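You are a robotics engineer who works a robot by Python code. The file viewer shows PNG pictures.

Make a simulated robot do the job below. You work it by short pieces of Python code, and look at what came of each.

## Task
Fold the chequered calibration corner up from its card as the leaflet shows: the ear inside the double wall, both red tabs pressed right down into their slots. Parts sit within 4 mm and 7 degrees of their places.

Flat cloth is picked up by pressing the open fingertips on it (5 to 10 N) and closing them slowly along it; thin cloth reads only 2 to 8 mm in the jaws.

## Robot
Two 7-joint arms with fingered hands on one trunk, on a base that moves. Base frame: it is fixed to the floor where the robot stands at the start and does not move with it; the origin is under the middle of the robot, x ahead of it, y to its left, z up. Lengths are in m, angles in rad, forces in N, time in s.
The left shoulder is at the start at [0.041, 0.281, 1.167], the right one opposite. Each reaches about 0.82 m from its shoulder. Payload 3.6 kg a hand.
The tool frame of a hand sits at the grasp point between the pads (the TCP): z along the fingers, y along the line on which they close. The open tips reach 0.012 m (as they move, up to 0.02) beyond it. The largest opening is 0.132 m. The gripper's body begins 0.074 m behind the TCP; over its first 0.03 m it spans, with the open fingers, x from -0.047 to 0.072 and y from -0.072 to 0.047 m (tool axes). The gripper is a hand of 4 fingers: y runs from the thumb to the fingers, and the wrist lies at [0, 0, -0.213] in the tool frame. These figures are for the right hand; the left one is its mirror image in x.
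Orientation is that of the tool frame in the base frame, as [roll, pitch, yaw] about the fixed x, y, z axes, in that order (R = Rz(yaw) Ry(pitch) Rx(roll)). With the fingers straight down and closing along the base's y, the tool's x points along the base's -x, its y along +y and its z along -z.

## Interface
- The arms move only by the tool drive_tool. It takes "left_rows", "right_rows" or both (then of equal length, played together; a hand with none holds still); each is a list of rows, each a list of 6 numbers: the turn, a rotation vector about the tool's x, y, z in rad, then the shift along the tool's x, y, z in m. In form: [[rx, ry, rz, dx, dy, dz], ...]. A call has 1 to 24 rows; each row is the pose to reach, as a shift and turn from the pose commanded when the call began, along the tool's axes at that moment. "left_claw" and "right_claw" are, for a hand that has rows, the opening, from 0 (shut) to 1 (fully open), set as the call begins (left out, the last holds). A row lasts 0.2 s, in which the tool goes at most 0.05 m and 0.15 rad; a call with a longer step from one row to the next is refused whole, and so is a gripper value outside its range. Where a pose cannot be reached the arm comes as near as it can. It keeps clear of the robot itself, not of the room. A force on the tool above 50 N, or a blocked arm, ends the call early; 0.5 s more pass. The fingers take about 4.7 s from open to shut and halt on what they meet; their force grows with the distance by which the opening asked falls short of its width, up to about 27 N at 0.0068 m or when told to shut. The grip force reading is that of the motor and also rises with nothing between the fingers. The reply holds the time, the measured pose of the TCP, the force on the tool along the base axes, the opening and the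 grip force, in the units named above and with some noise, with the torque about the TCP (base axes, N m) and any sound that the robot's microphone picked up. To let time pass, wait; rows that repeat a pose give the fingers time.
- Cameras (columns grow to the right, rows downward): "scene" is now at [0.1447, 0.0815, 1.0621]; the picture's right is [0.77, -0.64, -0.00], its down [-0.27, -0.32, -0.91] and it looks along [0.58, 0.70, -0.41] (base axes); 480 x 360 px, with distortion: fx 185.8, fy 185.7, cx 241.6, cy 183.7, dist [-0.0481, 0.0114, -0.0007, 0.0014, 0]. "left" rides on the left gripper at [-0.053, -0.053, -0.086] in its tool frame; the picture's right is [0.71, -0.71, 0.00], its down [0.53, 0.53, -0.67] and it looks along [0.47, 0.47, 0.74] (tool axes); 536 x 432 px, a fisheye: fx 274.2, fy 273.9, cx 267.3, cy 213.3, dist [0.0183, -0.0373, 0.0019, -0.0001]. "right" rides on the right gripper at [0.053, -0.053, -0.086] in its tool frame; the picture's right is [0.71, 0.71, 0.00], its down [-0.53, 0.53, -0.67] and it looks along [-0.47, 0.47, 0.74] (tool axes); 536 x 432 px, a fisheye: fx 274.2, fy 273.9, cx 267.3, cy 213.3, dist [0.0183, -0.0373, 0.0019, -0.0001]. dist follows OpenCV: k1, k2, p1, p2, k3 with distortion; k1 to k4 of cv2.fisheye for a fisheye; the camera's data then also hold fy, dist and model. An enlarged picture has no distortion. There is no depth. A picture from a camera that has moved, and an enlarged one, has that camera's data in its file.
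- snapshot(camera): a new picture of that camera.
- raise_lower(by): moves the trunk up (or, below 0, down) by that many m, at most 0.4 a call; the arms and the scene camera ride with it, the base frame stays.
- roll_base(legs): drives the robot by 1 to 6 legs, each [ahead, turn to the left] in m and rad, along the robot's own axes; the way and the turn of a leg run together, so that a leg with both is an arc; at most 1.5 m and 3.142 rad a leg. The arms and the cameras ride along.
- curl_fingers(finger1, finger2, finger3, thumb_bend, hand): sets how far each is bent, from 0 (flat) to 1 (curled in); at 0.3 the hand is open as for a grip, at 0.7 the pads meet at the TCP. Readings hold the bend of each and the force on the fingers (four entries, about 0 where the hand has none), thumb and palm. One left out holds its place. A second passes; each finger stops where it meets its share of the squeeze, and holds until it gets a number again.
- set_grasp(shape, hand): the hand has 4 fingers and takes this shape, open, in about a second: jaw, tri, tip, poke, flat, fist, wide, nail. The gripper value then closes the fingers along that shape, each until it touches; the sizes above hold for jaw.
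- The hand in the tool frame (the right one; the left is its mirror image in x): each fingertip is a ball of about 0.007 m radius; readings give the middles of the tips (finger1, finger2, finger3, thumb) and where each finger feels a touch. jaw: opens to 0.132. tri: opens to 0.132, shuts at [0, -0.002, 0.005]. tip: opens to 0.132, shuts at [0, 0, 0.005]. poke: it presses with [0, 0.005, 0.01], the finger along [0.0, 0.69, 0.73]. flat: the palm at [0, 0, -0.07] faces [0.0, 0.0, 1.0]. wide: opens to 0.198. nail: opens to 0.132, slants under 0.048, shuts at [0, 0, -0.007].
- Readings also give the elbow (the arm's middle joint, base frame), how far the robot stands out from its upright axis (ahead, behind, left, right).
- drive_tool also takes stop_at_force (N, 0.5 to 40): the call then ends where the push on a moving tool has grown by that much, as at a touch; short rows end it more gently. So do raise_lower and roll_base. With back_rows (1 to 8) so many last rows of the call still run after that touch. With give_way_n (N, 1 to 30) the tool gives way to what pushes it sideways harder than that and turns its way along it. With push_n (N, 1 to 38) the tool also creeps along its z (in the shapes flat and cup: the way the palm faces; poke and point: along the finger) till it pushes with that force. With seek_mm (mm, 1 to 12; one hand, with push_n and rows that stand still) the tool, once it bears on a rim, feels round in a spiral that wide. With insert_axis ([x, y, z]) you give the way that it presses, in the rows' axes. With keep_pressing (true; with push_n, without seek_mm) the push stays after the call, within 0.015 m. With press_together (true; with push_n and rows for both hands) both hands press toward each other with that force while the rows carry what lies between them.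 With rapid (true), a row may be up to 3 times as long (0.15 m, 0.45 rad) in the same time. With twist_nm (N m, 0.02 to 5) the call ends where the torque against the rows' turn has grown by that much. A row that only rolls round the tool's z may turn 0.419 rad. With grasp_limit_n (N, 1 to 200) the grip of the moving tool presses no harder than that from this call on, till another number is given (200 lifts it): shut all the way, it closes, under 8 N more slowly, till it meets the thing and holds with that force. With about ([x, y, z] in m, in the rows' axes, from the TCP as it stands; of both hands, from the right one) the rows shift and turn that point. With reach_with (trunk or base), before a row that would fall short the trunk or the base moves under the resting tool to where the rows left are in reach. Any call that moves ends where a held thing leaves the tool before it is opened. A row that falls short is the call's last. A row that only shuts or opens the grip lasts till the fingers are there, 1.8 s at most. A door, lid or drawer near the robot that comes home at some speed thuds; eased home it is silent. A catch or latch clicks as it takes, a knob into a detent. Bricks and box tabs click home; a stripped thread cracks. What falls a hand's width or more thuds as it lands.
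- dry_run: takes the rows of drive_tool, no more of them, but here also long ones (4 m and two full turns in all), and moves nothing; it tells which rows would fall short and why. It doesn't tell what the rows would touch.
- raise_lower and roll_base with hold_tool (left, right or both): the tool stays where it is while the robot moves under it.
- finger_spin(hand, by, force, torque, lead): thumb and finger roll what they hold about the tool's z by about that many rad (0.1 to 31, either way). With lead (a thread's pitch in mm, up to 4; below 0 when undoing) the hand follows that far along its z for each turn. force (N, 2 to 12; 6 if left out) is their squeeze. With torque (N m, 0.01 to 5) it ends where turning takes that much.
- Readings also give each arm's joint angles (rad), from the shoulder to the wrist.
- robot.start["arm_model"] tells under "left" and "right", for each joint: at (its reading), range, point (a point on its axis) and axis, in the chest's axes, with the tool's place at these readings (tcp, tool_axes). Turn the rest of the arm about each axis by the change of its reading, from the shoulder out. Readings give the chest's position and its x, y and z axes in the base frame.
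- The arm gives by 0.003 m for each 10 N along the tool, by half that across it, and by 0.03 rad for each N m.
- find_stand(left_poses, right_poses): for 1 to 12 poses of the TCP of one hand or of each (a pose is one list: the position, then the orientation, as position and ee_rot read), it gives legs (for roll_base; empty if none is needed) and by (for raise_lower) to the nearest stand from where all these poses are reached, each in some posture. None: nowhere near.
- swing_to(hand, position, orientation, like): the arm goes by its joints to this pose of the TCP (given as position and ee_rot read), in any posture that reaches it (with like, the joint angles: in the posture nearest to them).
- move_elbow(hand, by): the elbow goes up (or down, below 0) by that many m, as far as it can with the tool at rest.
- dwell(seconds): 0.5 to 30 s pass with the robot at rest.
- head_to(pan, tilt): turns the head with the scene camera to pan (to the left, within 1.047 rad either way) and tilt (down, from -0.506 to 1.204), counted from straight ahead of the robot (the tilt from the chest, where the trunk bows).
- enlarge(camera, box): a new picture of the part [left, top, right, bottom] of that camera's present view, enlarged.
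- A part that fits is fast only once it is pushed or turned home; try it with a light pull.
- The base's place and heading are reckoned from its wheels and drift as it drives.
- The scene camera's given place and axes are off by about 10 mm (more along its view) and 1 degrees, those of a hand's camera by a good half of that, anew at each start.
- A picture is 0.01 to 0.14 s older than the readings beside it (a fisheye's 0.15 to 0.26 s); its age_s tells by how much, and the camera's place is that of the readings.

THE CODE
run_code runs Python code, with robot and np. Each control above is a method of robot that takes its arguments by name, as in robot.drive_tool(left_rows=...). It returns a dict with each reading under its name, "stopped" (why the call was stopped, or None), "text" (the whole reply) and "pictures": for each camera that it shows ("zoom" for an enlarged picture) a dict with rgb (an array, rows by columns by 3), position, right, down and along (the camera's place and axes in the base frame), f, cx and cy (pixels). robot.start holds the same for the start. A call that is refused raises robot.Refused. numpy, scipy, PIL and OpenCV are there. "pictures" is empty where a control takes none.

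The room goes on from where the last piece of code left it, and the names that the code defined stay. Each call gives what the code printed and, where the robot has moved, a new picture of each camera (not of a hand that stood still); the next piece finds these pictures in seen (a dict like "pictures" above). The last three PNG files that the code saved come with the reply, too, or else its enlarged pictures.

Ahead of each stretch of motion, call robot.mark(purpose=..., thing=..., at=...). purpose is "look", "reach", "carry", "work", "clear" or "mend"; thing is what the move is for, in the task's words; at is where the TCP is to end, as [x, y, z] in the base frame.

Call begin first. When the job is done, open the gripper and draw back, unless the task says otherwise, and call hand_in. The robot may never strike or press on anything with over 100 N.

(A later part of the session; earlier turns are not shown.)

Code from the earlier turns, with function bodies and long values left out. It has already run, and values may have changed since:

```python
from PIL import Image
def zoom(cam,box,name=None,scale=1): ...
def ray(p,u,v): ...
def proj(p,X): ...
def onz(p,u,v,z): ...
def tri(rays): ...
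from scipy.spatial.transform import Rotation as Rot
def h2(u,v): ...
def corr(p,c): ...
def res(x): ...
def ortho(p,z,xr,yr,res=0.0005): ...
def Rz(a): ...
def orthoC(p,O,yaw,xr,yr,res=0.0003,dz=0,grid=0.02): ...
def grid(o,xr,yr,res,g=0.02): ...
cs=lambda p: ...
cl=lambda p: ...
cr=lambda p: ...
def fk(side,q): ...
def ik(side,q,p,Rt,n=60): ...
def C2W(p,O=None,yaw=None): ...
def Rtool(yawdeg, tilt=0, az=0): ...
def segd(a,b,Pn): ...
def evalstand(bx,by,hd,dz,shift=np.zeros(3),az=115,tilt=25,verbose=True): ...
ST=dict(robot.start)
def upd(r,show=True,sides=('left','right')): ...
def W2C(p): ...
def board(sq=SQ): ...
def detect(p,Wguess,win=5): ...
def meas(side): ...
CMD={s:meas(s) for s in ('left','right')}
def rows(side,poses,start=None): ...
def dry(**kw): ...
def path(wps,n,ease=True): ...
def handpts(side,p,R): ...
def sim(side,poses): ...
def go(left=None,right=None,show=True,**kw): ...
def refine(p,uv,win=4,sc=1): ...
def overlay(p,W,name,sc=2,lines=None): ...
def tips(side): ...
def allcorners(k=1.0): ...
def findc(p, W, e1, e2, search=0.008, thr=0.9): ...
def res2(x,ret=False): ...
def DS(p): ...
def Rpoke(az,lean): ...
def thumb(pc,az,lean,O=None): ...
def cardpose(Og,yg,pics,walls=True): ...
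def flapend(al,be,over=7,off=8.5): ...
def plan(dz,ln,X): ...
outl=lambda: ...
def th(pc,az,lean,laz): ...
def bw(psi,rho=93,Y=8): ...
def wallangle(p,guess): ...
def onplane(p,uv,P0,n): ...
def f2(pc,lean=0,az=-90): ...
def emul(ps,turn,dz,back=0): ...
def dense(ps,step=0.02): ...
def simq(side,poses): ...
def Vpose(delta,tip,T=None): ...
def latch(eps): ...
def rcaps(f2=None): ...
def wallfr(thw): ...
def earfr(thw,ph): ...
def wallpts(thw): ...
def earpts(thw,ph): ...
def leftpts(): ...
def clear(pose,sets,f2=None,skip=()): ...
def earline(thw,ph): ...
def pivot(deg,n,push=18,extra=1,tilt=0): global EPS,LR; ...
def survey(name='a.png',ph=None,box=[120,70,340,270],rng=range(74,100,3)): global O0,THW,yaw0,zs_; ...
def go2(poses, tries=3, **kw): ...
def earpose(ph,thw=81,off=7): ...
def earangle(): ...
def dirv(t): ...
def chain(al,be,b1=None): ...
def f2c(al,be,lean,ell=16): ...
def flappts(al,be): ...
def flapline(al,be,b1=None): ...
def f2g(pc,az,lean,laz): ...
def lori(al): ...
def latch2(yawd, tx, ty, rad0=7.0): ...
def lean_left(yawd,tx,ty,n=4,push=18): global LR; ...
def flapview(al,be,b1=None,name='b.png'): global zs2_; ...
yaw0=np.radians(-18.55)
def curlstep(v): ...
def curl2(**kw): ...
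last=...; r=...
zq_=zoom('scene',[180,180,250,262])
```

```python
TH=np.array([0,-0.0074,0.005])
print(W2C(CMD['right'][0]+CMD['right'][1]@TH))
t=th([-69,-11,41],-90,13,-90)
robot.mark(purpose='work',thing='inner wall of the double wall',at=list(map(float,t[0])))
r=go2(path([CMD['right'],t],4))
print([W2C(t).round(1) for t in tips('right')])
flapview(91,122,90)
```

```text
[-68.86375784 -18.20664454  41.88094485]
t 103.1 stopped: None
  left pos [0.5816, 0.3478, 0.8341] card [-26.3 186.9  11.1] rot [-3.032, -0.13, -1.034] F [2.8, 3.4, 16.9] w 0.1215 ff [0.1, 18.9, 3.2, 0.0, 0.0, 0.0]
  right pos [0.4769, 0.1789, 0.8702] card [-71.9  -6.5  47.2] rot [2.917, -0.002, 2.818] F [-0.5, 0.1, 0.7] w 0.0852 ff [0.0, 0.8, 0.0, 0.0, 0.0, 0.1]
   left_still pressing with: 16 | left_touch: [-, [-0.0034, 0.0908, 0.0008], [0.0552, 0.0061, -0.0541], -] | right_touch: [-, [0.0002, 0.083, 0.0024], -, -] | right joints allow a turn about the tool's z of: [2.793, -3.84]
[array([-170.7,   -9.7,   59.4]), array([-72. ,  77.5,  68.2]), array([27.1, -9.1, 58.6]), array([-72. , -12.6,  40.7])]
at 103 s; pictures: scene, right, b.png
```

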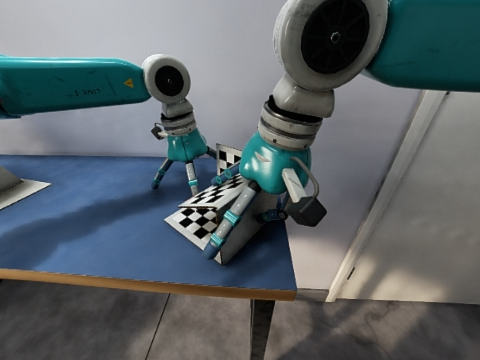

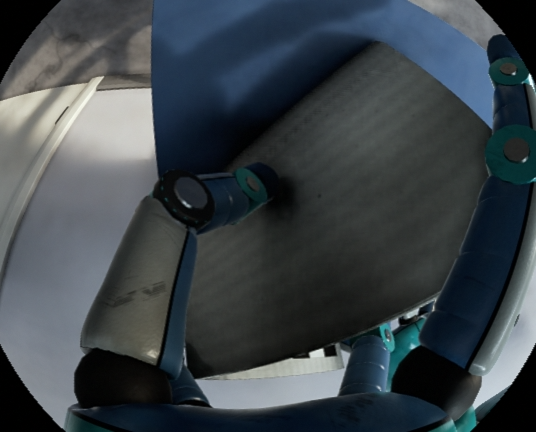

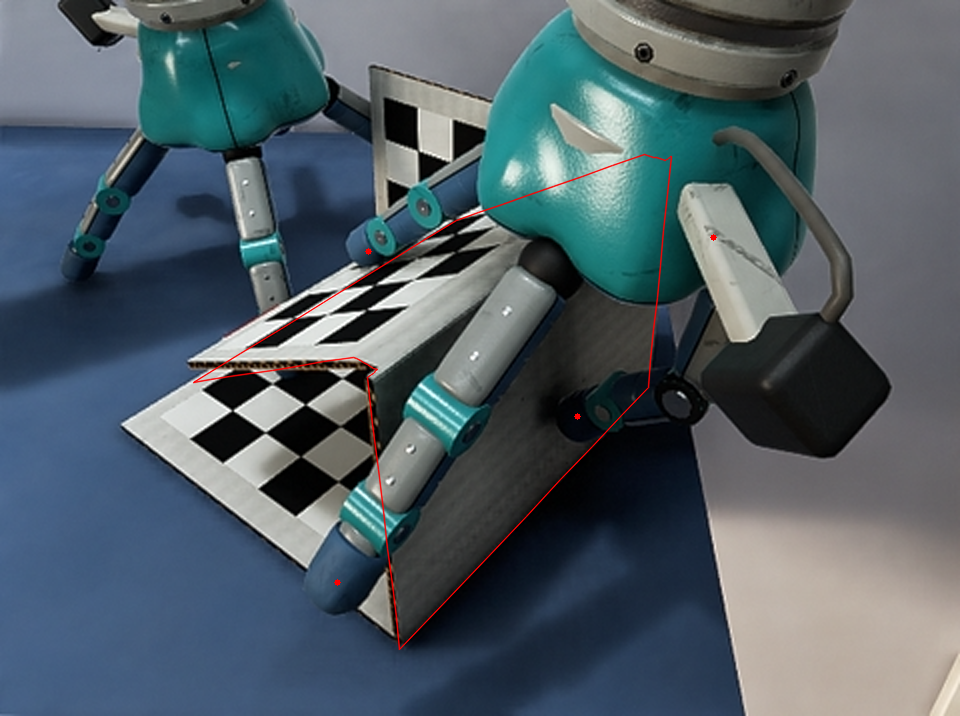

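```python
def shiftR(d,n,**kw):
    p,R=CMD['right'];D=Rz(yaw0)@np.array(d,float)/1000
    return go(right=[(p+D*k/n,R) for k in range(1,n+1)],**kw)
r=shiftR([0,4,0],4,stop_at_force=3)
print([W2C(t).round(1) for t in tips('right')])
if r['right_finger forces'][4]>0.5:
    r=curl2(finger2=0.52)
flapview(91,130,90)
```

```text
t 104.3 stopped: None
  left pos [0.5816, 0.3478, 0.8342] card [-26.3 186.9  11.2] rot [-3.032, -0.13, -1.034] F [2.5, 2.7, 16.3] w 0.1215 ff [0.0, 18.9, 3.2, 0.0, 0.0, 0.0]
  right pos [0.4796, 0.1822, 0.8714] card [-70.4  -2.5  48.4] rot [2.918, -0.001, 2.821] F [0.1, -0.3, 0.4] w 0.0853 ff [0.0, 0.7, 0.1, 0.0, 0.4, 0.0]
   left_still pressing with: 16 | left_touch: [-, [-0.0027, 0.0908, 0.0012], [0.0547, 0.0055, -0.0531], -] | right_touch: [-, [-0.0006, 0.0833, 0.002], -, [0.0006, -0.0009, 0.0069]] | right joints allow a turn about the tool's z of: [2.793, -3.84]
[array([-169.2,   -6. ,   60.5]), array([-70.3,  81.1,  70. ]), array([28.6, -4.8, 59.9]), array([-70.4,  -8.6,  41.9])]
at 104 s; pictures: scene, b.png
```

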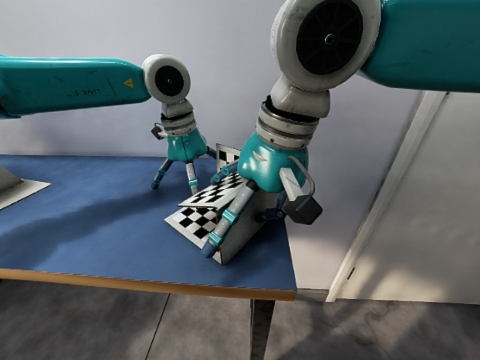

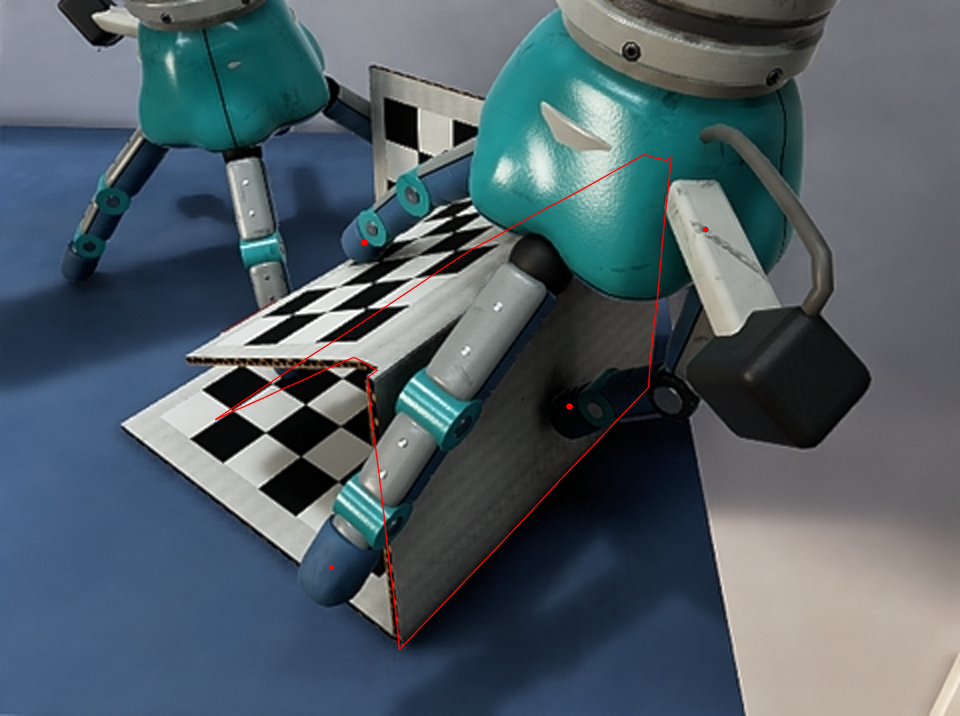

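```python
r=shiftR([0,1.2,-1],2)
r=curl2(finger2=0.52)
flapview(91,130,90)
```

```text
t 105.2 stopped: None
  left pos [0.5816, 0.3478, 0.8342] card [-26.3 186.9  11.2] rot [-3.032, -0.13, -1.034] F [2.1, 2.6, 18.1] w 0.1215 ff [0.1, 18.9, 3.2, 0.0, 0.0, 0.1]
  right pos [0.4792, 0.1818, 0.8694] card [-70.6  -3.   46.4] rot [2.917, -0.001, 2.819] F [0.3, -1.2, 0.8] w 0.0852 ff [0.0, 0.6, 0.0, 0.0, 1.7, 0.0]
   left_still pressing with: 16 | left_touch: [-, [-0.0024, 0.091, 0.0011], [0.0545, 0.0053, -0.054], -] | right_touch: [-, [0.0, 0.0841, -0.0002], -, [-0.0006, -0.0012, 0.0064]] | right joints allow a turn about the tool's z of: [2.793, -3.84]
106.3 None [0.0, 0.2, 0.0, 0.7] [-69.9  78.2  64.8] [-70.8  -8.8  39.6] [0.0, 1.1, 0.0, 0.0, 1.4, 0.1] 0.7 [18.9, 3.2] ['right_mean force: [0.14, -0.37, 0.69]', 'right_touch: [-, [-0.0005, 0.0799, 0.0039], -, [-0.0007, -0.0021, 0.0067]]']
at 106 s; pictures: scene, b.png
```

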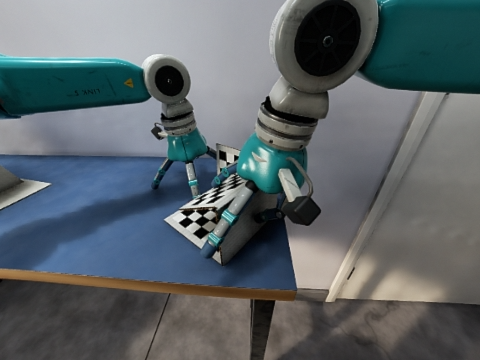

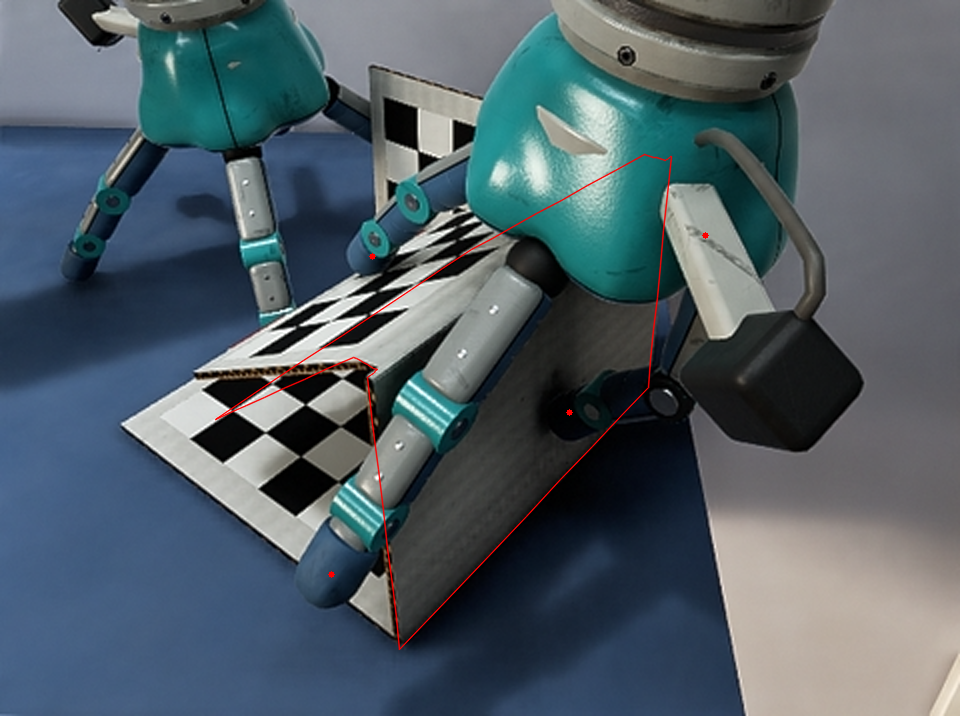

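```python
r=shiftR([0,0,-1.5],1,grasp_limit_n=12);print(r['right_bend'])
r=curl2(finger2=0.7)
flapview(91,130,90)
```

```text
t 107.0 stopped: None
  left pos [0.5816, 0.3478, 0.8342] card [-26.3 186.9  11.2] rot [-3.032, -0.13, -1.034] F [2.7, 2.5, 17.1] w 0.1215 ff [0.0, 19.0, 3.2, 0.0, 0.0, 0.2]
  right pos [0.4796, 0.1838, 0.8693] card [-70.9  -1.   46.3] rot [2.915, -0.001, 2.819] F [0.0, -1.3, 1.8] w 0.0855 ff [0.1, 1.1, 0.1, 0.1, 0.9, 0.0]
   left_still pressing with: 16 | left_touch: [-, [-0.0031, 0.0913, 0.0008], [0.0552, 0.0057, -0.0541], -] | right_touch: [-, [0.0005, 0.0793, 0.0038], -, [0.0002, -0.0032, 0.0075]] | right joints allow a turn about the tool's z of: [2.967, -3.84]
[0.0, 0.2, 0.0, 0.7]
107.9 None [0.0, 0.23, 0.0, 0.7] [-72.   75.7  60.9] [-72.   -8.8  37.3] [0.0, 1.3, 0.1, 0.0, 3.9, 0.0] 2.7 [18.8, 3.4] ['right_mean force: [-0.68, -1.46, 0.99]', 'right_touch: [-, [0.0003, 0.0764, 0.0054], -, [0.0006, -0.0023, 0.0078]]']
at 108 s; pictures: scene, b.png
```

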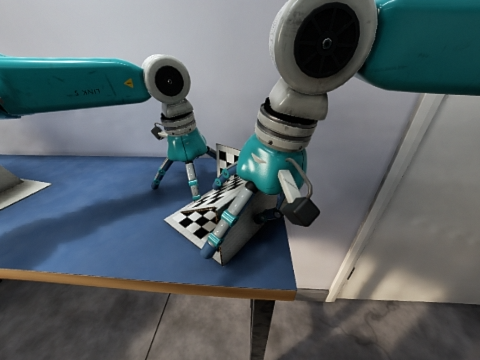

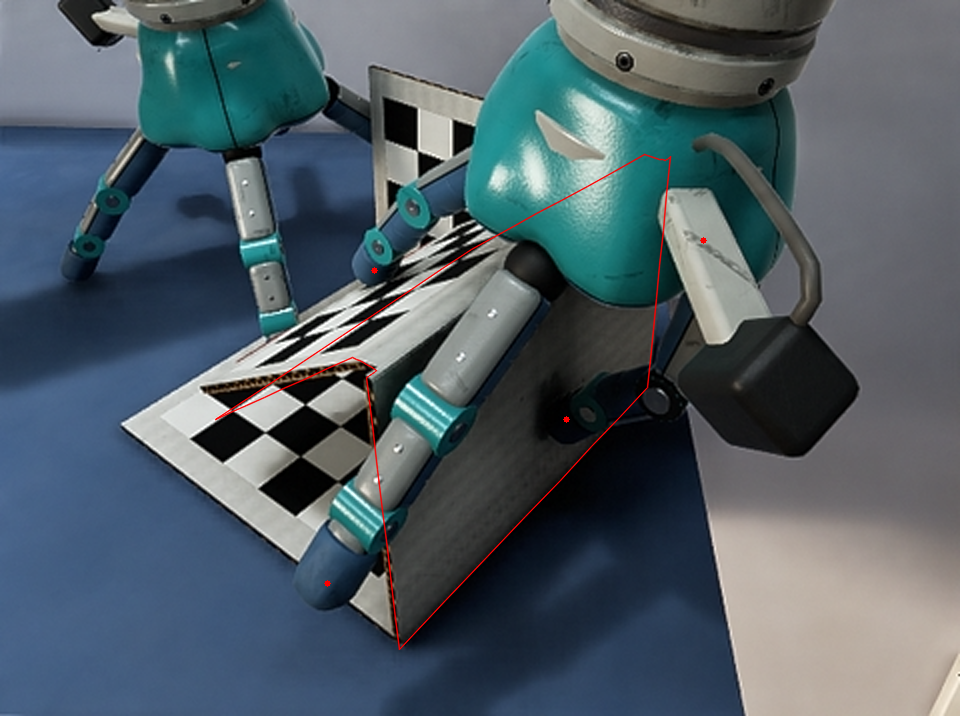

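```python
stall=0;last=W2C(tips('right')[1])[1]
for k in range(8):
    r=curl2(finger2=0.6)
    y=W2C(tips('right')[1])[1];stall=stall+1 if last-y<1 else 0;last=y
    if stall>=2 or y<40 or r['right_finger forces'][1]>6:break
flapview(91,145,90)
zl_=zoom('left',[130,230,350,390],'c.png',2)
```

```text
109.1 None [0.02, 0.24, 0.0, 0.7] [-72.7  74.2  60.6] [-72.4  -7.9  37.5] [0.0, 1.4, 0.0, 0.0, 5.0, 0.0] 3.7 [18.7, 3.5] ['right_mean force: [-0.12, -0.95, 1.47]', 'right_touch: [-, [0.0002, 0.0749, 0.0059], -, [0.0005, -0.0026, 0.0081]]']
110.4 None [0.05, 0.25, 0.0, 0.7] [-71.8  75.4  60.2] [-71.9  -7.1  38.6] [0.2, 1.5, 0.0, 0.1, 2.3, 0.1] 2.0 [18.8, 3.3] ['right_mean force: [-0.43, -1.7, 1.92]', 'right_touch: [-, [-0.0006, 0.0743, 0.0064], -, [-0.0009, -0.0025, 0.008]]']
111.7 None [0.06, 0.25, 0.0, 0.7] [-72.2  74.3  61.3] [-72.   -7.2  39.8] [0.0, 1.3, 0.0, 0.1, 4.2, 0.1] 2.9 [18.8, 3.4] ['right_mean force: [-0.8, -1.95, 1.16]', 'right_touch: [-, [-0.0003, 0.0743, 0.0067], -, [-0.0003, -0.0014, 0.0058]]']
113.0 None [0.03, 0.28, 0.0, 0.7] [-72.7  72.2  59.3] [-72.8  -8.4  39.6] [0.0, 1.6, 0.0, 0.1, 2.2, 0.0] 2.3 [18.7, 3.2] ['right_mean force: [-0.46, -1.63, 2.01]', 'right_touch: [-, [0.0007, 0.0708, 0.0054], -, [0.0012, -0.0031, 0.0074]]']
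114.3 None [0.04, 0.31, 0.0, 0.69] [-72.   68.1  56.4] [-72.1  -6.7  39.7] [0.0, 1.6, 0.0, 0.0, 4.5, 0.1] 2.6 [18.8, 3.6] ['right_mean force: [-0.74, -1.33, 1.12]', 'right_touch: [-, [0.0001, 0.067, 0.0077], -, [-0.0001, -0.0018, 0.0063]]']
115.6 None [0.04, 0.33, 0.0, 0.7] [-72.6  65.5  56.6] [-72.3  -7.3  38.4] [0.1, 1.6, 0.0, 0.1, 4.1, 0.1] 2.8 [18.7, 3.4] ['right_mean force: [-0.66, -2.06, 2.22]', 'right_touch: [-, [0.0001, 0.0632, 0.0075], -, [-0.0002, -0.0012, 0.0068]]']
116.9 None [0.04, 0.35, 0.0, 0.7] [-72.   62.5  53.5] [-71.2  -6.7  37.6] [0.1, 1.7, 0.0, 0.0, 5.0, 0.0] 3.4 [18.6, 3.5] ['right_mean force: [-0.22, -1.29, 1.27]', 'right_touch: [-, [-0.0001, 0.0595, 0.0092], -, [0.0003, -0.0016, 0.0065]]']
117.8 None [0.04, 0.38, 0.0, 0.68] [-71.5  57.9  50.9] [-72.2  -7.3  38.4] [0.2, 1.7, 0.0, 0.1, 1.6, 0.1] 1.4 [19.0, 3.1] ['right_mean force: [-0.6, -1.6, 1.21]', 'right_touch: [-, [0.0003, 0.0554, 0.0096], -, [0.0, -0.0031, 0.0062]]']
at 118 s; pictures: scene, b.png, c.png
```

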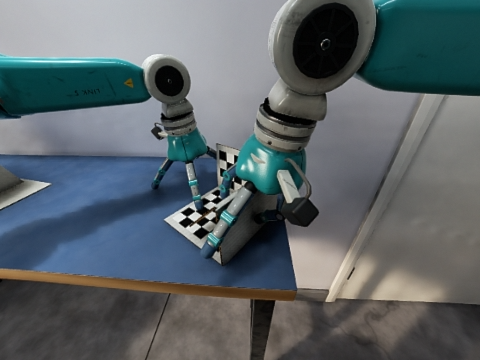

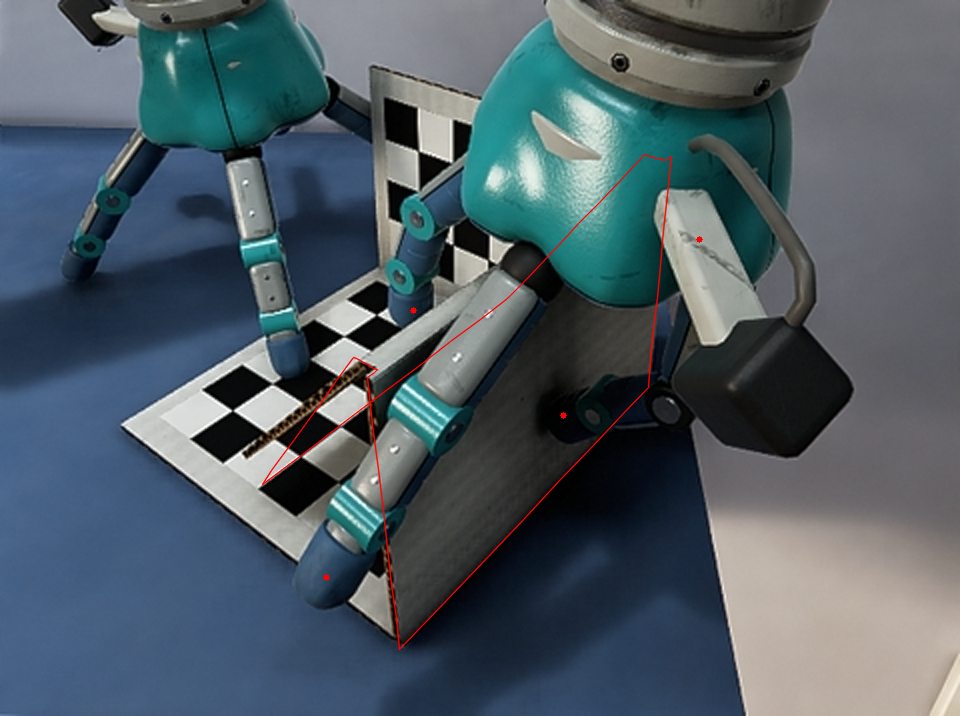

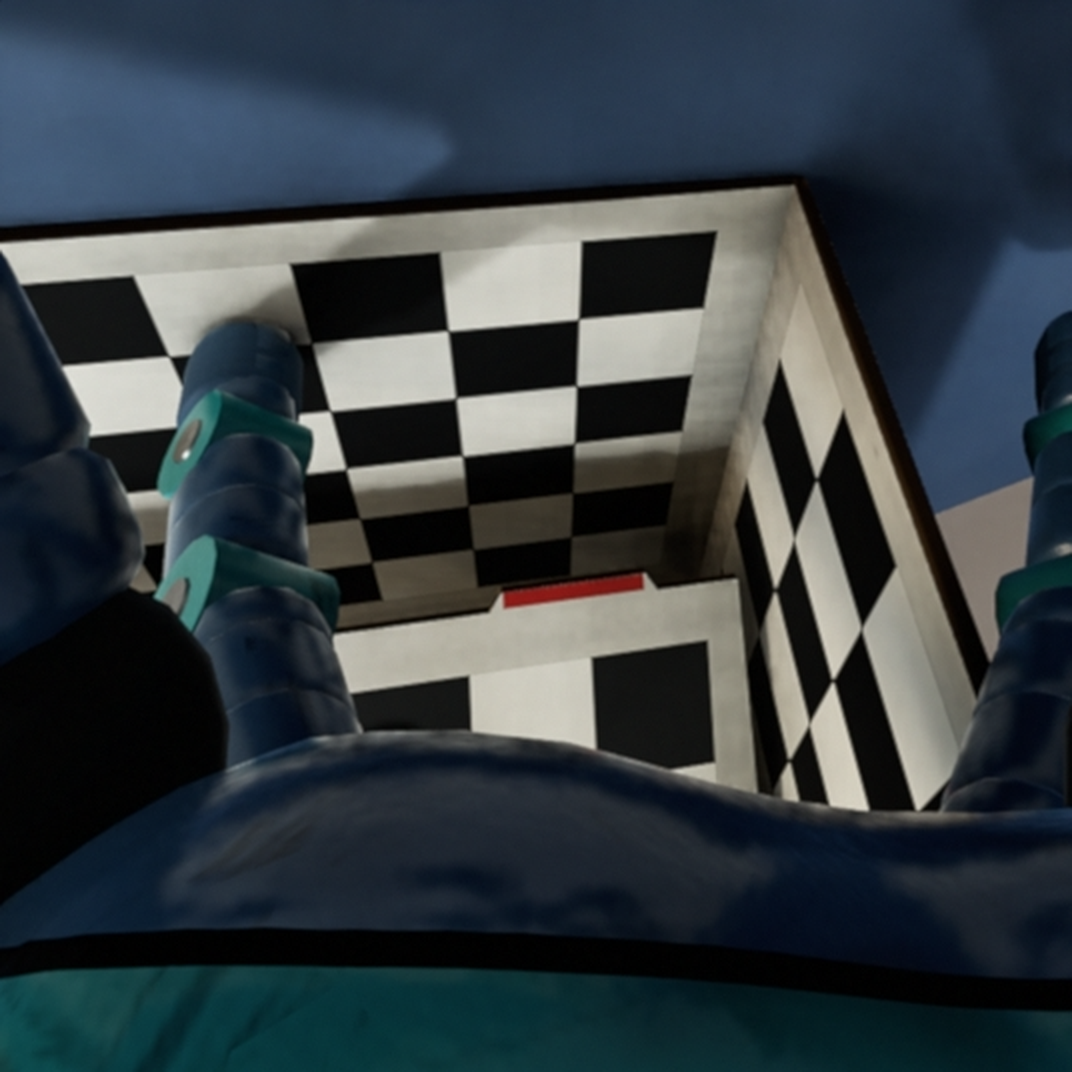

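```python
r=shiftR([0,-1.5,0],1,show=False)
stall=0;last=W2C(tips('right')[1])[1]
for k in range(9):
    r=curl2(finger2=0.66)
    y=W2C(tips('right')[1])[1];stall=stall+1 if last-y<1 else 0;last=y
    if stall>=2 or y<26 or r['right_finger forces'][1]>6:break
flapview(91,165,90)
zl_=zoom('left',[130,230,350,390],'c.png',2)
```

```text
119.7 None [0.04, 0.4, 0.0, 0.7] [-72.2  54.8  50. ] [-71.6  -7.3  38.6] [0.0, 1.7, 0.0, 0.0, 1.3, 0.1] 1.3 [18.9, 2.9] ['right_mean force: [0.29, 0.85, 0.44]', 'right_touch: [-, [0.0004, 0.0509, 0.0103], -, [-0.0001, -0.0018, 0.0067]]']
120.7 None [0.04, 0.42, 0.0, 0.68] [-72.3  50.9  49.2] [-72.   -7.5  38.7] [0.1, 1.6, 0.0, 0.0, 0.2, 0.0] 0.8 [18.9, 2.8] ['right_mean force: [0.48, 0.3, 0.99]', 'right_touch: [-, [0.0005, 0.047, 0.01], -, -]']
121.9 None [0.04, 0.45, 0.0, 0.69] [-71.4  47.6  48.4] [-72.   -7.5  38.8] [0.1, 1.6, 0.0, 0.0, 0.3, 0.0] 1.1 [18.9, 2.8] ['right_mean force: [0.12, 0.45, 0.76]', 'right_touch: [-, [-0.0004, 0.0426, 0.0103], -, [0.0004, -0.0022, 0.007]]']
122.8 None [0.04, 0.47, 0.0, 0.7] [-72.   42.3  47.4] [-71.7  -7.8  38.6] [0.1, 1.8, 0.0, 0.0, 1.3, 0.0] 1.5 [18.8, 2.9] ['right_mean force: [0.22, 0.94, 0.39]', 'right_touch: [-, [0.0001, 0.039, 0.0094], -, [0.0001, -0.0022, 0.007]]']
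123.7 None [0.04, 0.49, 0.0, 0.69] [-72.5  38.6  46. ] [-72.2  -8.5  38.3] [0.0, 1.8, 0.0, 0.1, 0.5, 0.0] 1.4 [19.0, 2.8] ['right_mean force: [0.25, 0.48, 0.1]', 'right_touch: [-, [-0.0002, 0.0348, 0.0089], -, [0.0001, -0.002, 0.0056]]']
124.6 None [0.04, 0.51, 0.0, 0.7] [-71.4  36.5  45. ] [-72.3  -8.   38.1] [0.1, 1.7, 0.0, 0.1, 1.3, 0.0] 1.8 [18.9, 2.7] ['right_mean force: [-0.06, 0.31, 0.2]', 'right_touch: [-, [-0.0008, 0.031, 0.009], -, [-0.0001, -0.001, 0.0071]]']
125.5 None [0.04, 0.53, 0.0, 0.7] [-72.8  32.9  45.8] [-72.4  -7.8  38.1] [0.0, 1.8, 0.0, 0.0, 1.7, 0.0] 1.3 [18.9, 2.9] ['right_mean force: [0.35, 1.06, 0.07]', 'right_touch: [-, [0.0001, 0.0281, 0.0097], -, [0.0003, -0.0015, 0.0065]]']
126.8 None [0.04, 0.54, 0.0, 0.7] [-72.1  30.5  44.1] [-73.1  -6.5  38.9] [0.0, 1.9, 0.1, 0.0, 4.4, 0.0] 3.0 [18.7, 3.3] ['right_mean force: [0.27, -0.01, 0.48]', 'right_touch: [-, [-0.0004, 0.027, 0.0093], -, [0.0001, -0.0005, 0.0072]]']
128.0 None [0.04, 0.55, 0.0, 0.7] [-72.3  28.2  43.2] [-72.7  -7.   38.7] [0.0, 3.4, 0.0, 0.0, 3.3, 0.1] 4.0 [18.9, 3.0] ['right_mean force: [0.23, 1.0, 1.06]', 'right_touch: [-, [0.0004, 0.0252, 0.0088], -, [-0.0006, -0.0015, 0.0075]]']
at 128 s; pictures: scene, b.png, c.png
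```

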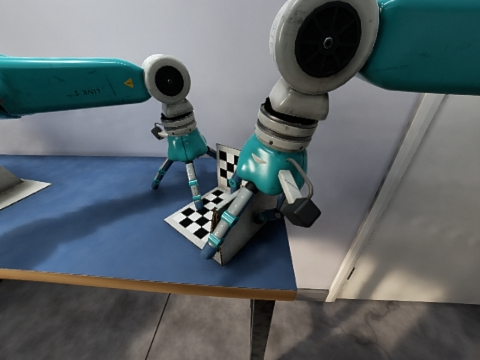

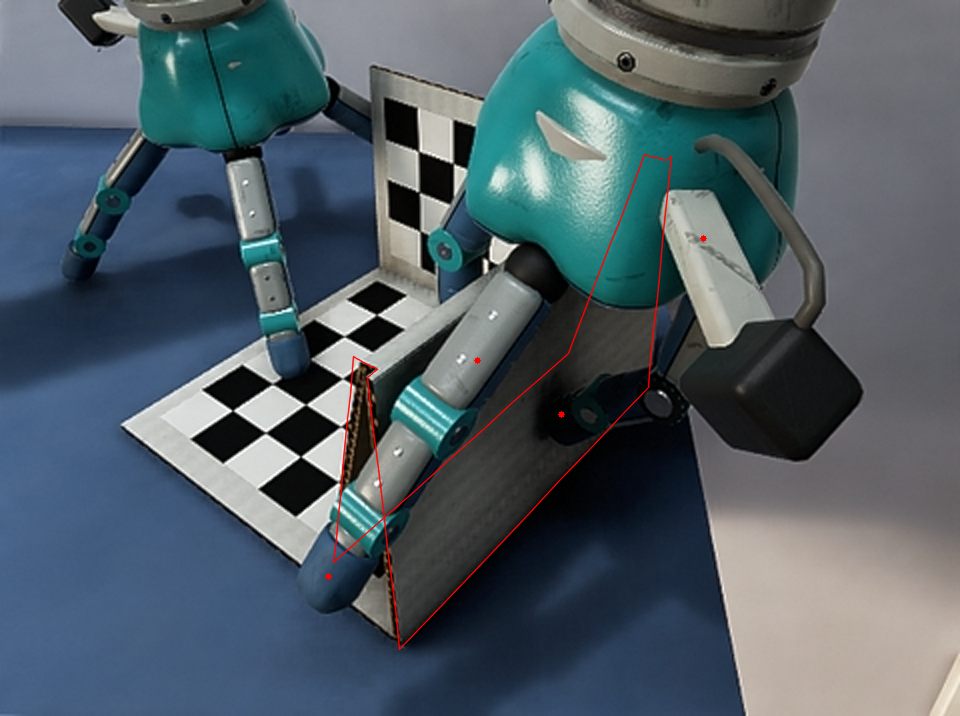

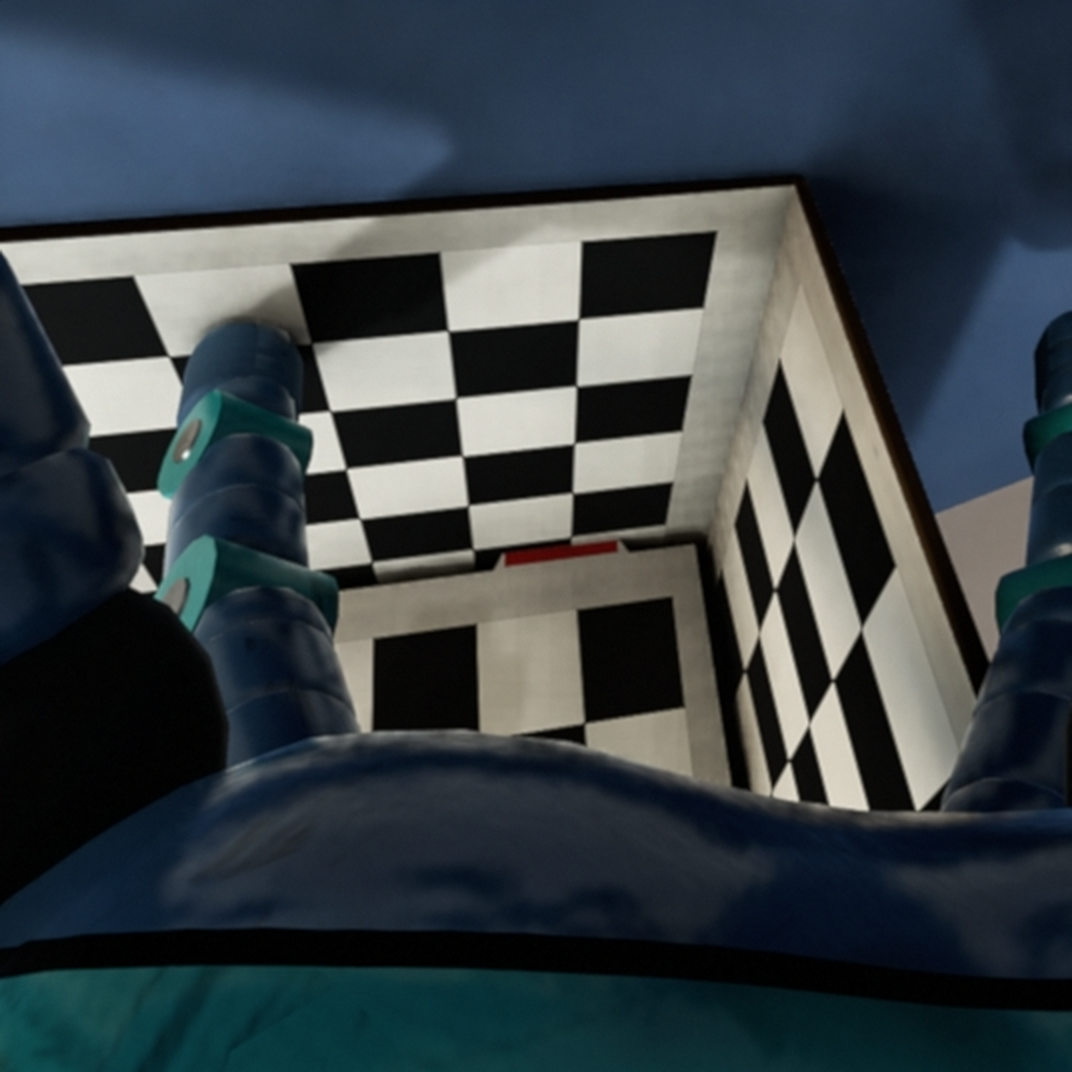

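```python
stall=0;last=W2C(tips('right')[1])[1]
for k in range(8):
    r=curl2(finger2=0.68)
    y=W2C(tips('right')[1])[1];stall=stall+1 if last-y<0.6 else 0;last=y
    if stall>=2 or y<15 or r['right_finger forces'][1]>14 or 'click' in r['text']:break
flapview(91,175,90)
zl_=zoom('left',[130,230,350,390],'c.png',2)
```

```text
129.3 None [0.04, 0.55, 0.0, 0.7] [-72.4  28.3  43.4] [-72.4  -7.2  37.6] [0.0, 3.7, 0.0, 0.0, 3.2, 0.0] 3.5 [18.7, 2.8] ['right_mean force: [0.51, 1.34, 1.05]', 'right_touch: [-, [0.0006, 0.0257, 0.0106], -, [0.0001, -0.0022, 0.007]]']
130.4 None [0.04, 0.55, 0.0, 0.7] [-72.4  28.2  42.4] [-72.4  -6.9  37.5] [0.0, 4.2, 0.0, 0.0, 3.1, 0.0] 3.3 [18.8, 2.6] ['right_mean force: [0.57, 1.46, 1.4]', 'right_touch: [-, [-0.0001, 0.0252, 0.0086], -, [0.0008, -0.0014, 0.0067]]']
at 130 s; pictures: scene, b.png, c.png
```

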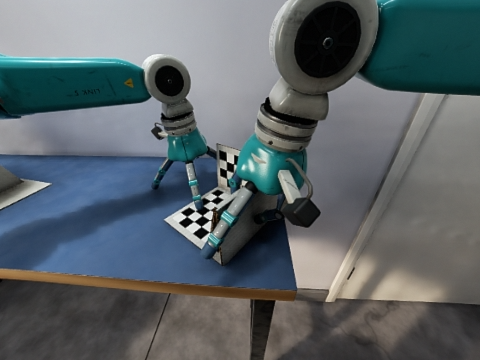

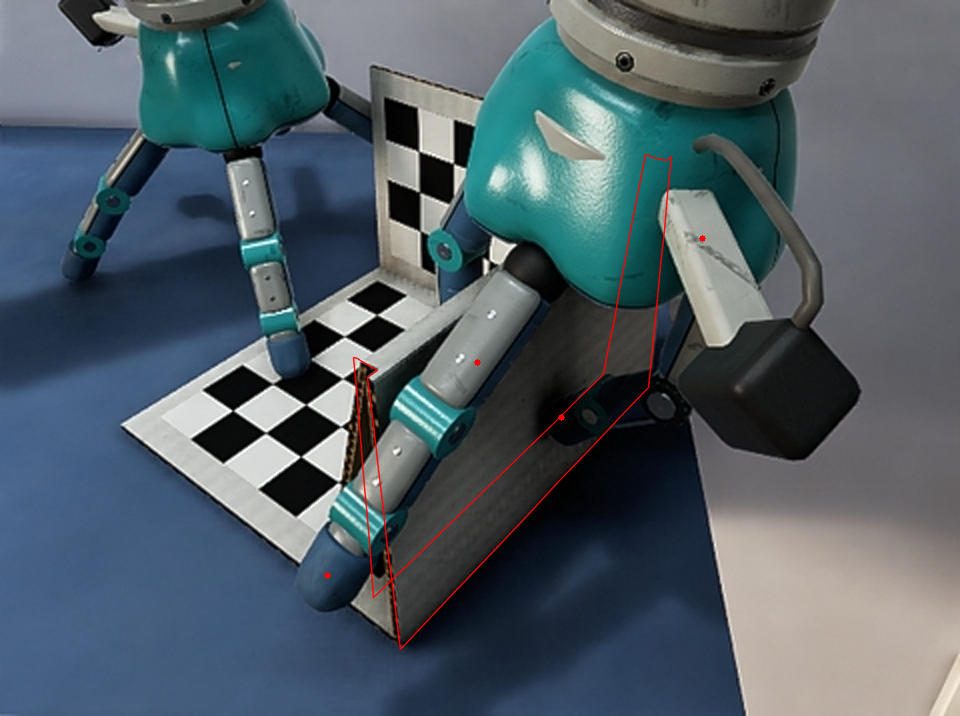

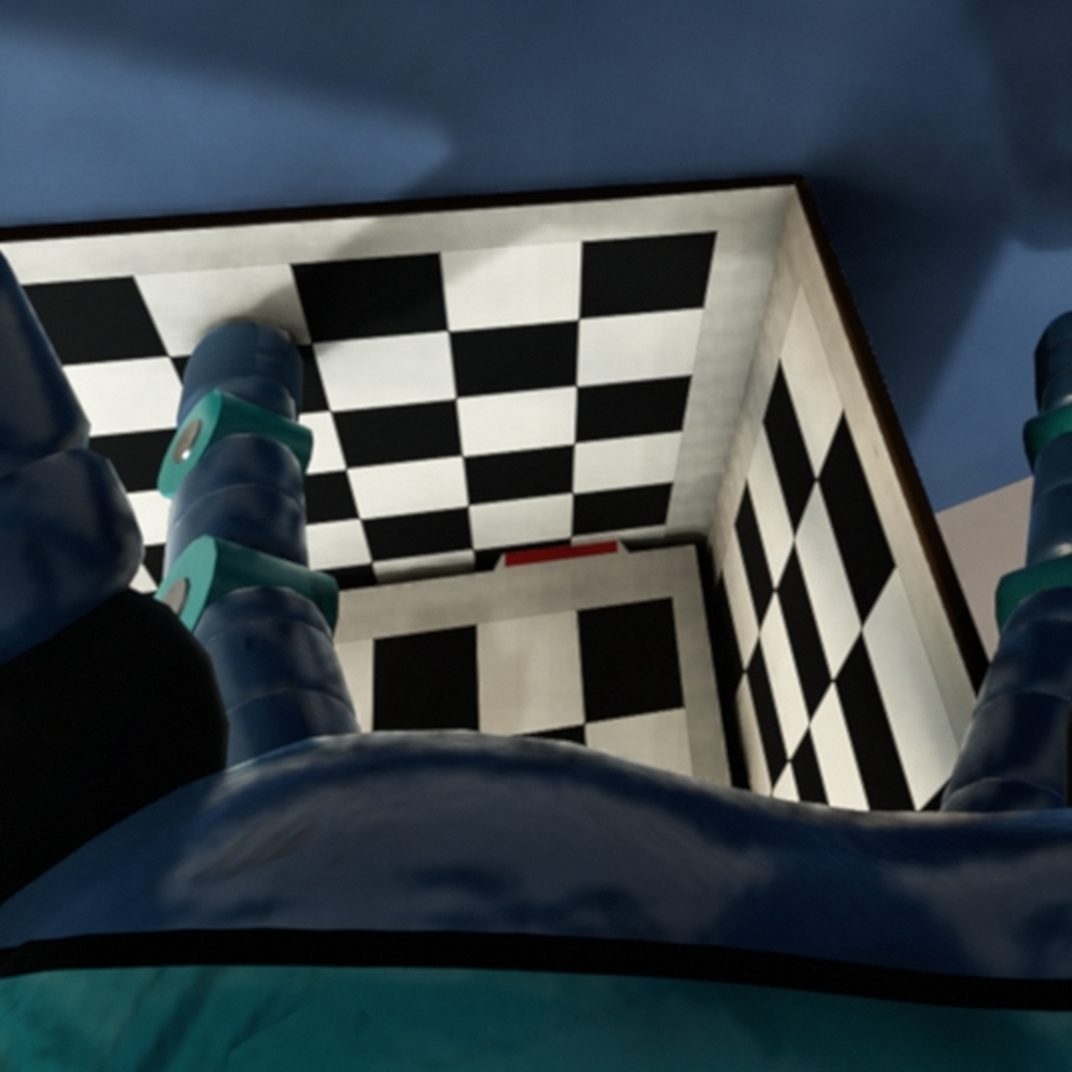

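```python
r=shiftR([0,0,2],2,grasp_limit_n=200)
stall=0;last=W2C(tips('right')[1])[1]
for k in range(6):
    r=curl2(finger2=0.68)
    y=W2C(tips('right')[1])[1];stall=stall+1 if last-y<0.6 else 0;last=y
    if stall>=2 or y<15 or r['right_finger forces'][1]>18 or 'click' in r['text']:break
flapview(91,175,90)
zl_=zoom('left',[130,230,350,390],'c.png',2)
```

```text
t 131.2 stopped: None
  left pos [0.5816, 0.3475, 0.8342] card [-26.2 186.6  11.2] rot [-3.032, -0.13, -1.036] F [2.6, 2.0, 17.6] w 0.1215 ff [0.1, 18.9, 2.6, 0.1, 0.0, 0.0]
  right pos [0.4787, 0.1829, 0.8684] card [-71.4  -2.1  45.4] rot [2.915, -0.003, 2.819] F [0.5, 2.7, -1.1] w 0.0835 ff [0.1, 2.9, 0.1, 0.0, 1.0, 0.0]
   left_still pressing with: 16 | left_touch: [-, [-0.0027, 0.0916, 0.0012], [0.0553, 0.0068, -0.0541], -] | right_touch: [-, [0.0001, 0.0236, 0.0087], -, [-0.0001, -0.0019, 0.0044]] | right joints allow a turn about the tool's z of: [2.793, -3.84]
132.5 None [0.03, 0.56, 0.0, 0.7] [-71.8  25.9  44.8] [-71.8  -8.8  40.2] [0.2, 5.8, 0.1, 0.0, 3.7, 0.1] 4.8 [18.7, 2.7] ['right_mean force: [0.44, 1.55, 1.24]', 'right_touch: [-, [0.0003, 0.0231, 0.0101], -, [-0.0003, -0.0039, 0.0068]]']
133.4 None [0.06, 0.56, 0.0, 0.67] [-71.9  26.1  44.5] [-71.6  -8.7  43.2] [0.4, 6.7, 0.1, 0.1, 3.7, 0.0] 5.2 [18.7, 2.6] ['right_mean force: [0.45, 1.2, 1.65]', 'right_touch: [[0.0766, 0.0059, -0.0344], [-0.0002, 0.0226, 0.0101], -, [0.0001, -0.0035, 0.0045]]']
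134.9 None [0.07, 0.57, 0.0, 0.7] [-72.2  25.   44.5] [-72.   -9.3  40.3] [0.8, 7.3, 0.1, 0.0, 4.0, 0.0] 6.2 [18.8, 2.5] ['right_mean force: [0.19, 1.56, 3.06]', 'right_touch: [[0.0766, 0.0064, -0.0327], [0.0005, 0.0212, 0.0102], -, [0.0002, -0.0032, 0.007]]']
136.1 None [0.05, 0.56, 0.09, 0.7] [-71.4  26.1  45. ] [-71.4  -9.   41.4] [0.2, 7.4, 0.1, 0.0, 4.4, 0.0] 6.0 [18.7, 2.4] ['right_mean force: [0.06, 1.71, 3.18]', 'right_touch: [-, [-0.0008, 0.0221, 0.0109], -, [0.0001, -0.0031, 0.0062]]']
137.0 None [0.05, 0.56, 0.09, 0.69] [-72.5  24.2  43.8] [-71.4  -8.7  40.7] [0.4, 9.1, 0.1, 0.0, 5.3, 0.1] 7.1 [18.7, 2.4] ['right_mean force: [0.46, 2.86, 2.73]', 'right_touch: [[0.0758, 0.007, -0.0337], [-0.0005, 0.0221, 0.0102], -, [-0.0004, -0.0031, 0.0061]]']
138.0 None [0.07, 0.56, 0.09, 0.68] [-72.5  24.2  43.9] [-72.   -8.8  42. ] [0.5, 8.1, 0.1, 0.1, 3.9, 0.1] 6.0 [18.7, 2.4] ['right_mean force: [0.14, 2.61, 2.86]', 'right_touch: [[0.0762, 0.0061, -0.0328], [0.0009, 0.0211, 0.0106], -, [-0.001, -0.0027, 0.0044]]']
at 138 s; pictures: scene, b.png, c.png
```

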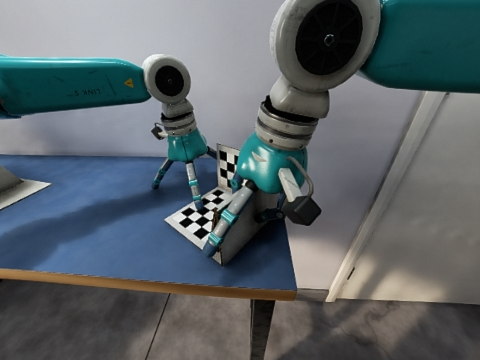

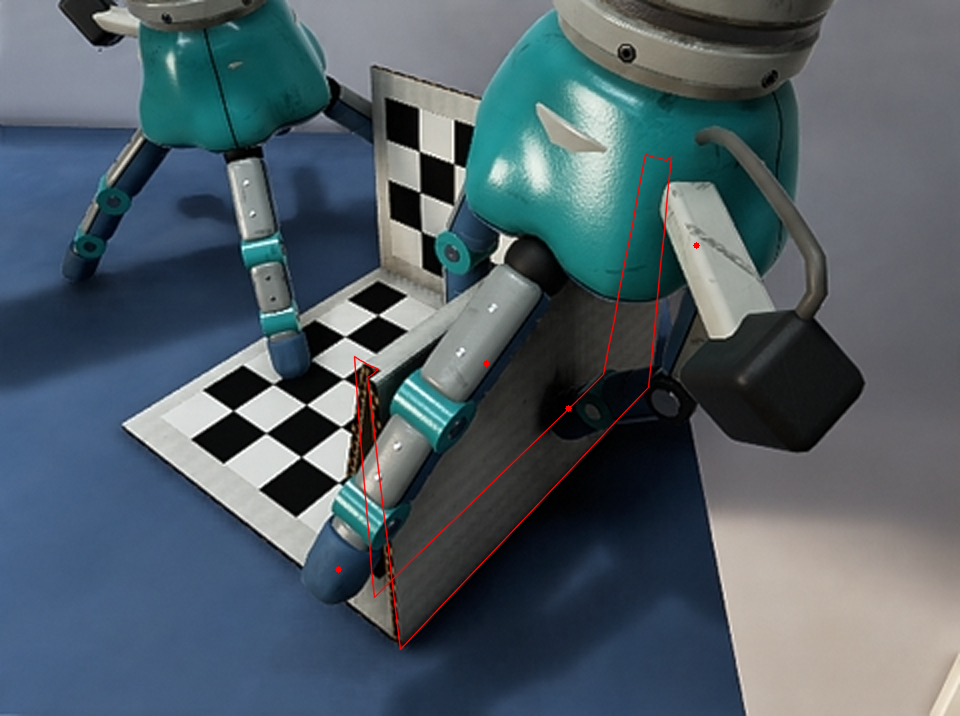

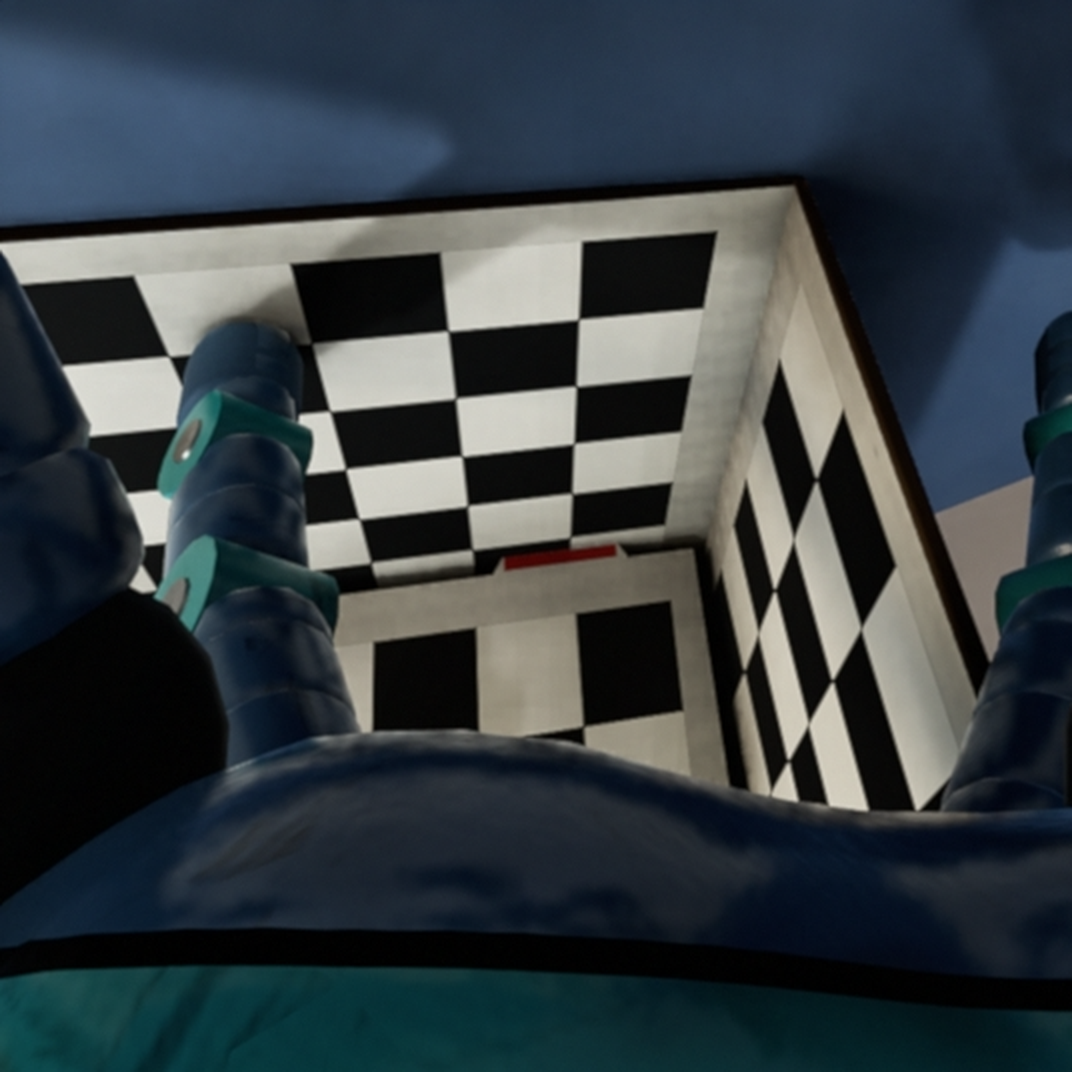

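```python
def swing(deg,lift,n,**kw):
    p,R=CMD['right'];c=C2W([-70,4,101]);ax=Rz(yaw0)[:,0];ps=[]
    for k in range(1,n+1):
        Q=Rot.from_rotvec(-ax*np.radians(deg)*k/n).as_matrix()
        ps.append((c+Q@(p-c)+[0,0,lift/1000*min(1,1.6*k/n)],Q@R))
    f=np.array(ST['right_fingertips'][1]);print('aim',W2C(p+R@f).round(1),W2C(ps[-1][0]+ps[-1][1]@f).round(1))
    r=go(right=ps,**kw);print([W2C(t).round(1) for t in tips('right')],r['right_bend']);return r
robot.mark(purpose='work',thing='red tabs',at=list(map(float,CMD['right'][0]+Rz(yaw0)@[0,-.008,.005])))
r=swing(8,5,7,stop_at_force=16)
flapview(91,172,90)
zl_=zoom('left',[130,230,350,390],'c.png',2)
```

```text
aim [-69.4  25.7  43.2] [-69.4  17.5  45.7]
t 139.9 stopped: None
  left pos [0.581, 0.3468, 0.8344] card [-26.6 185.8  11.4] rot [-3.031, -0.132, -1.036] F [1.9, -0.9, 18.4] w 0.1215 ff [0.1, 18.2, 1.2, 0.0, 0.0, 0.0]
  right pos [0.4767, 0.1764, 0.8752] card [-71.3  -8.9  52.2] rot [3.045, -0.004, 2.818] F [-0.3, 6.6, -2.3] w 0.0812 ff [1.8, 10.0, 2.4, 0.1, 0.0, 0.0]
   left_still pressing with: 16 | left_touch: [-, [-0.0028, 0.0906, 0.0016], [0.0566, 0.0068, -0.0539], -] | right_touch: [[0.0763, 0.0065, -0.0351], [-0.0001, 0.0274, 0.0133], [-0.0664, 0.0067, -0.0475], -] | right joints allow a turn about the tool's z of: [2.618, -3.665]
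[array([-165.9,   -9.7,   61.2]), array([-71.7,  23.6,  44.6]), array([ 25. , -10.3,  61.7]), array([-71.4, -16.4,  46.8])] [0.07, 0.53, 0.06, 0.69]
at 140 s; pictures: scene, right, b.png, c.png
```

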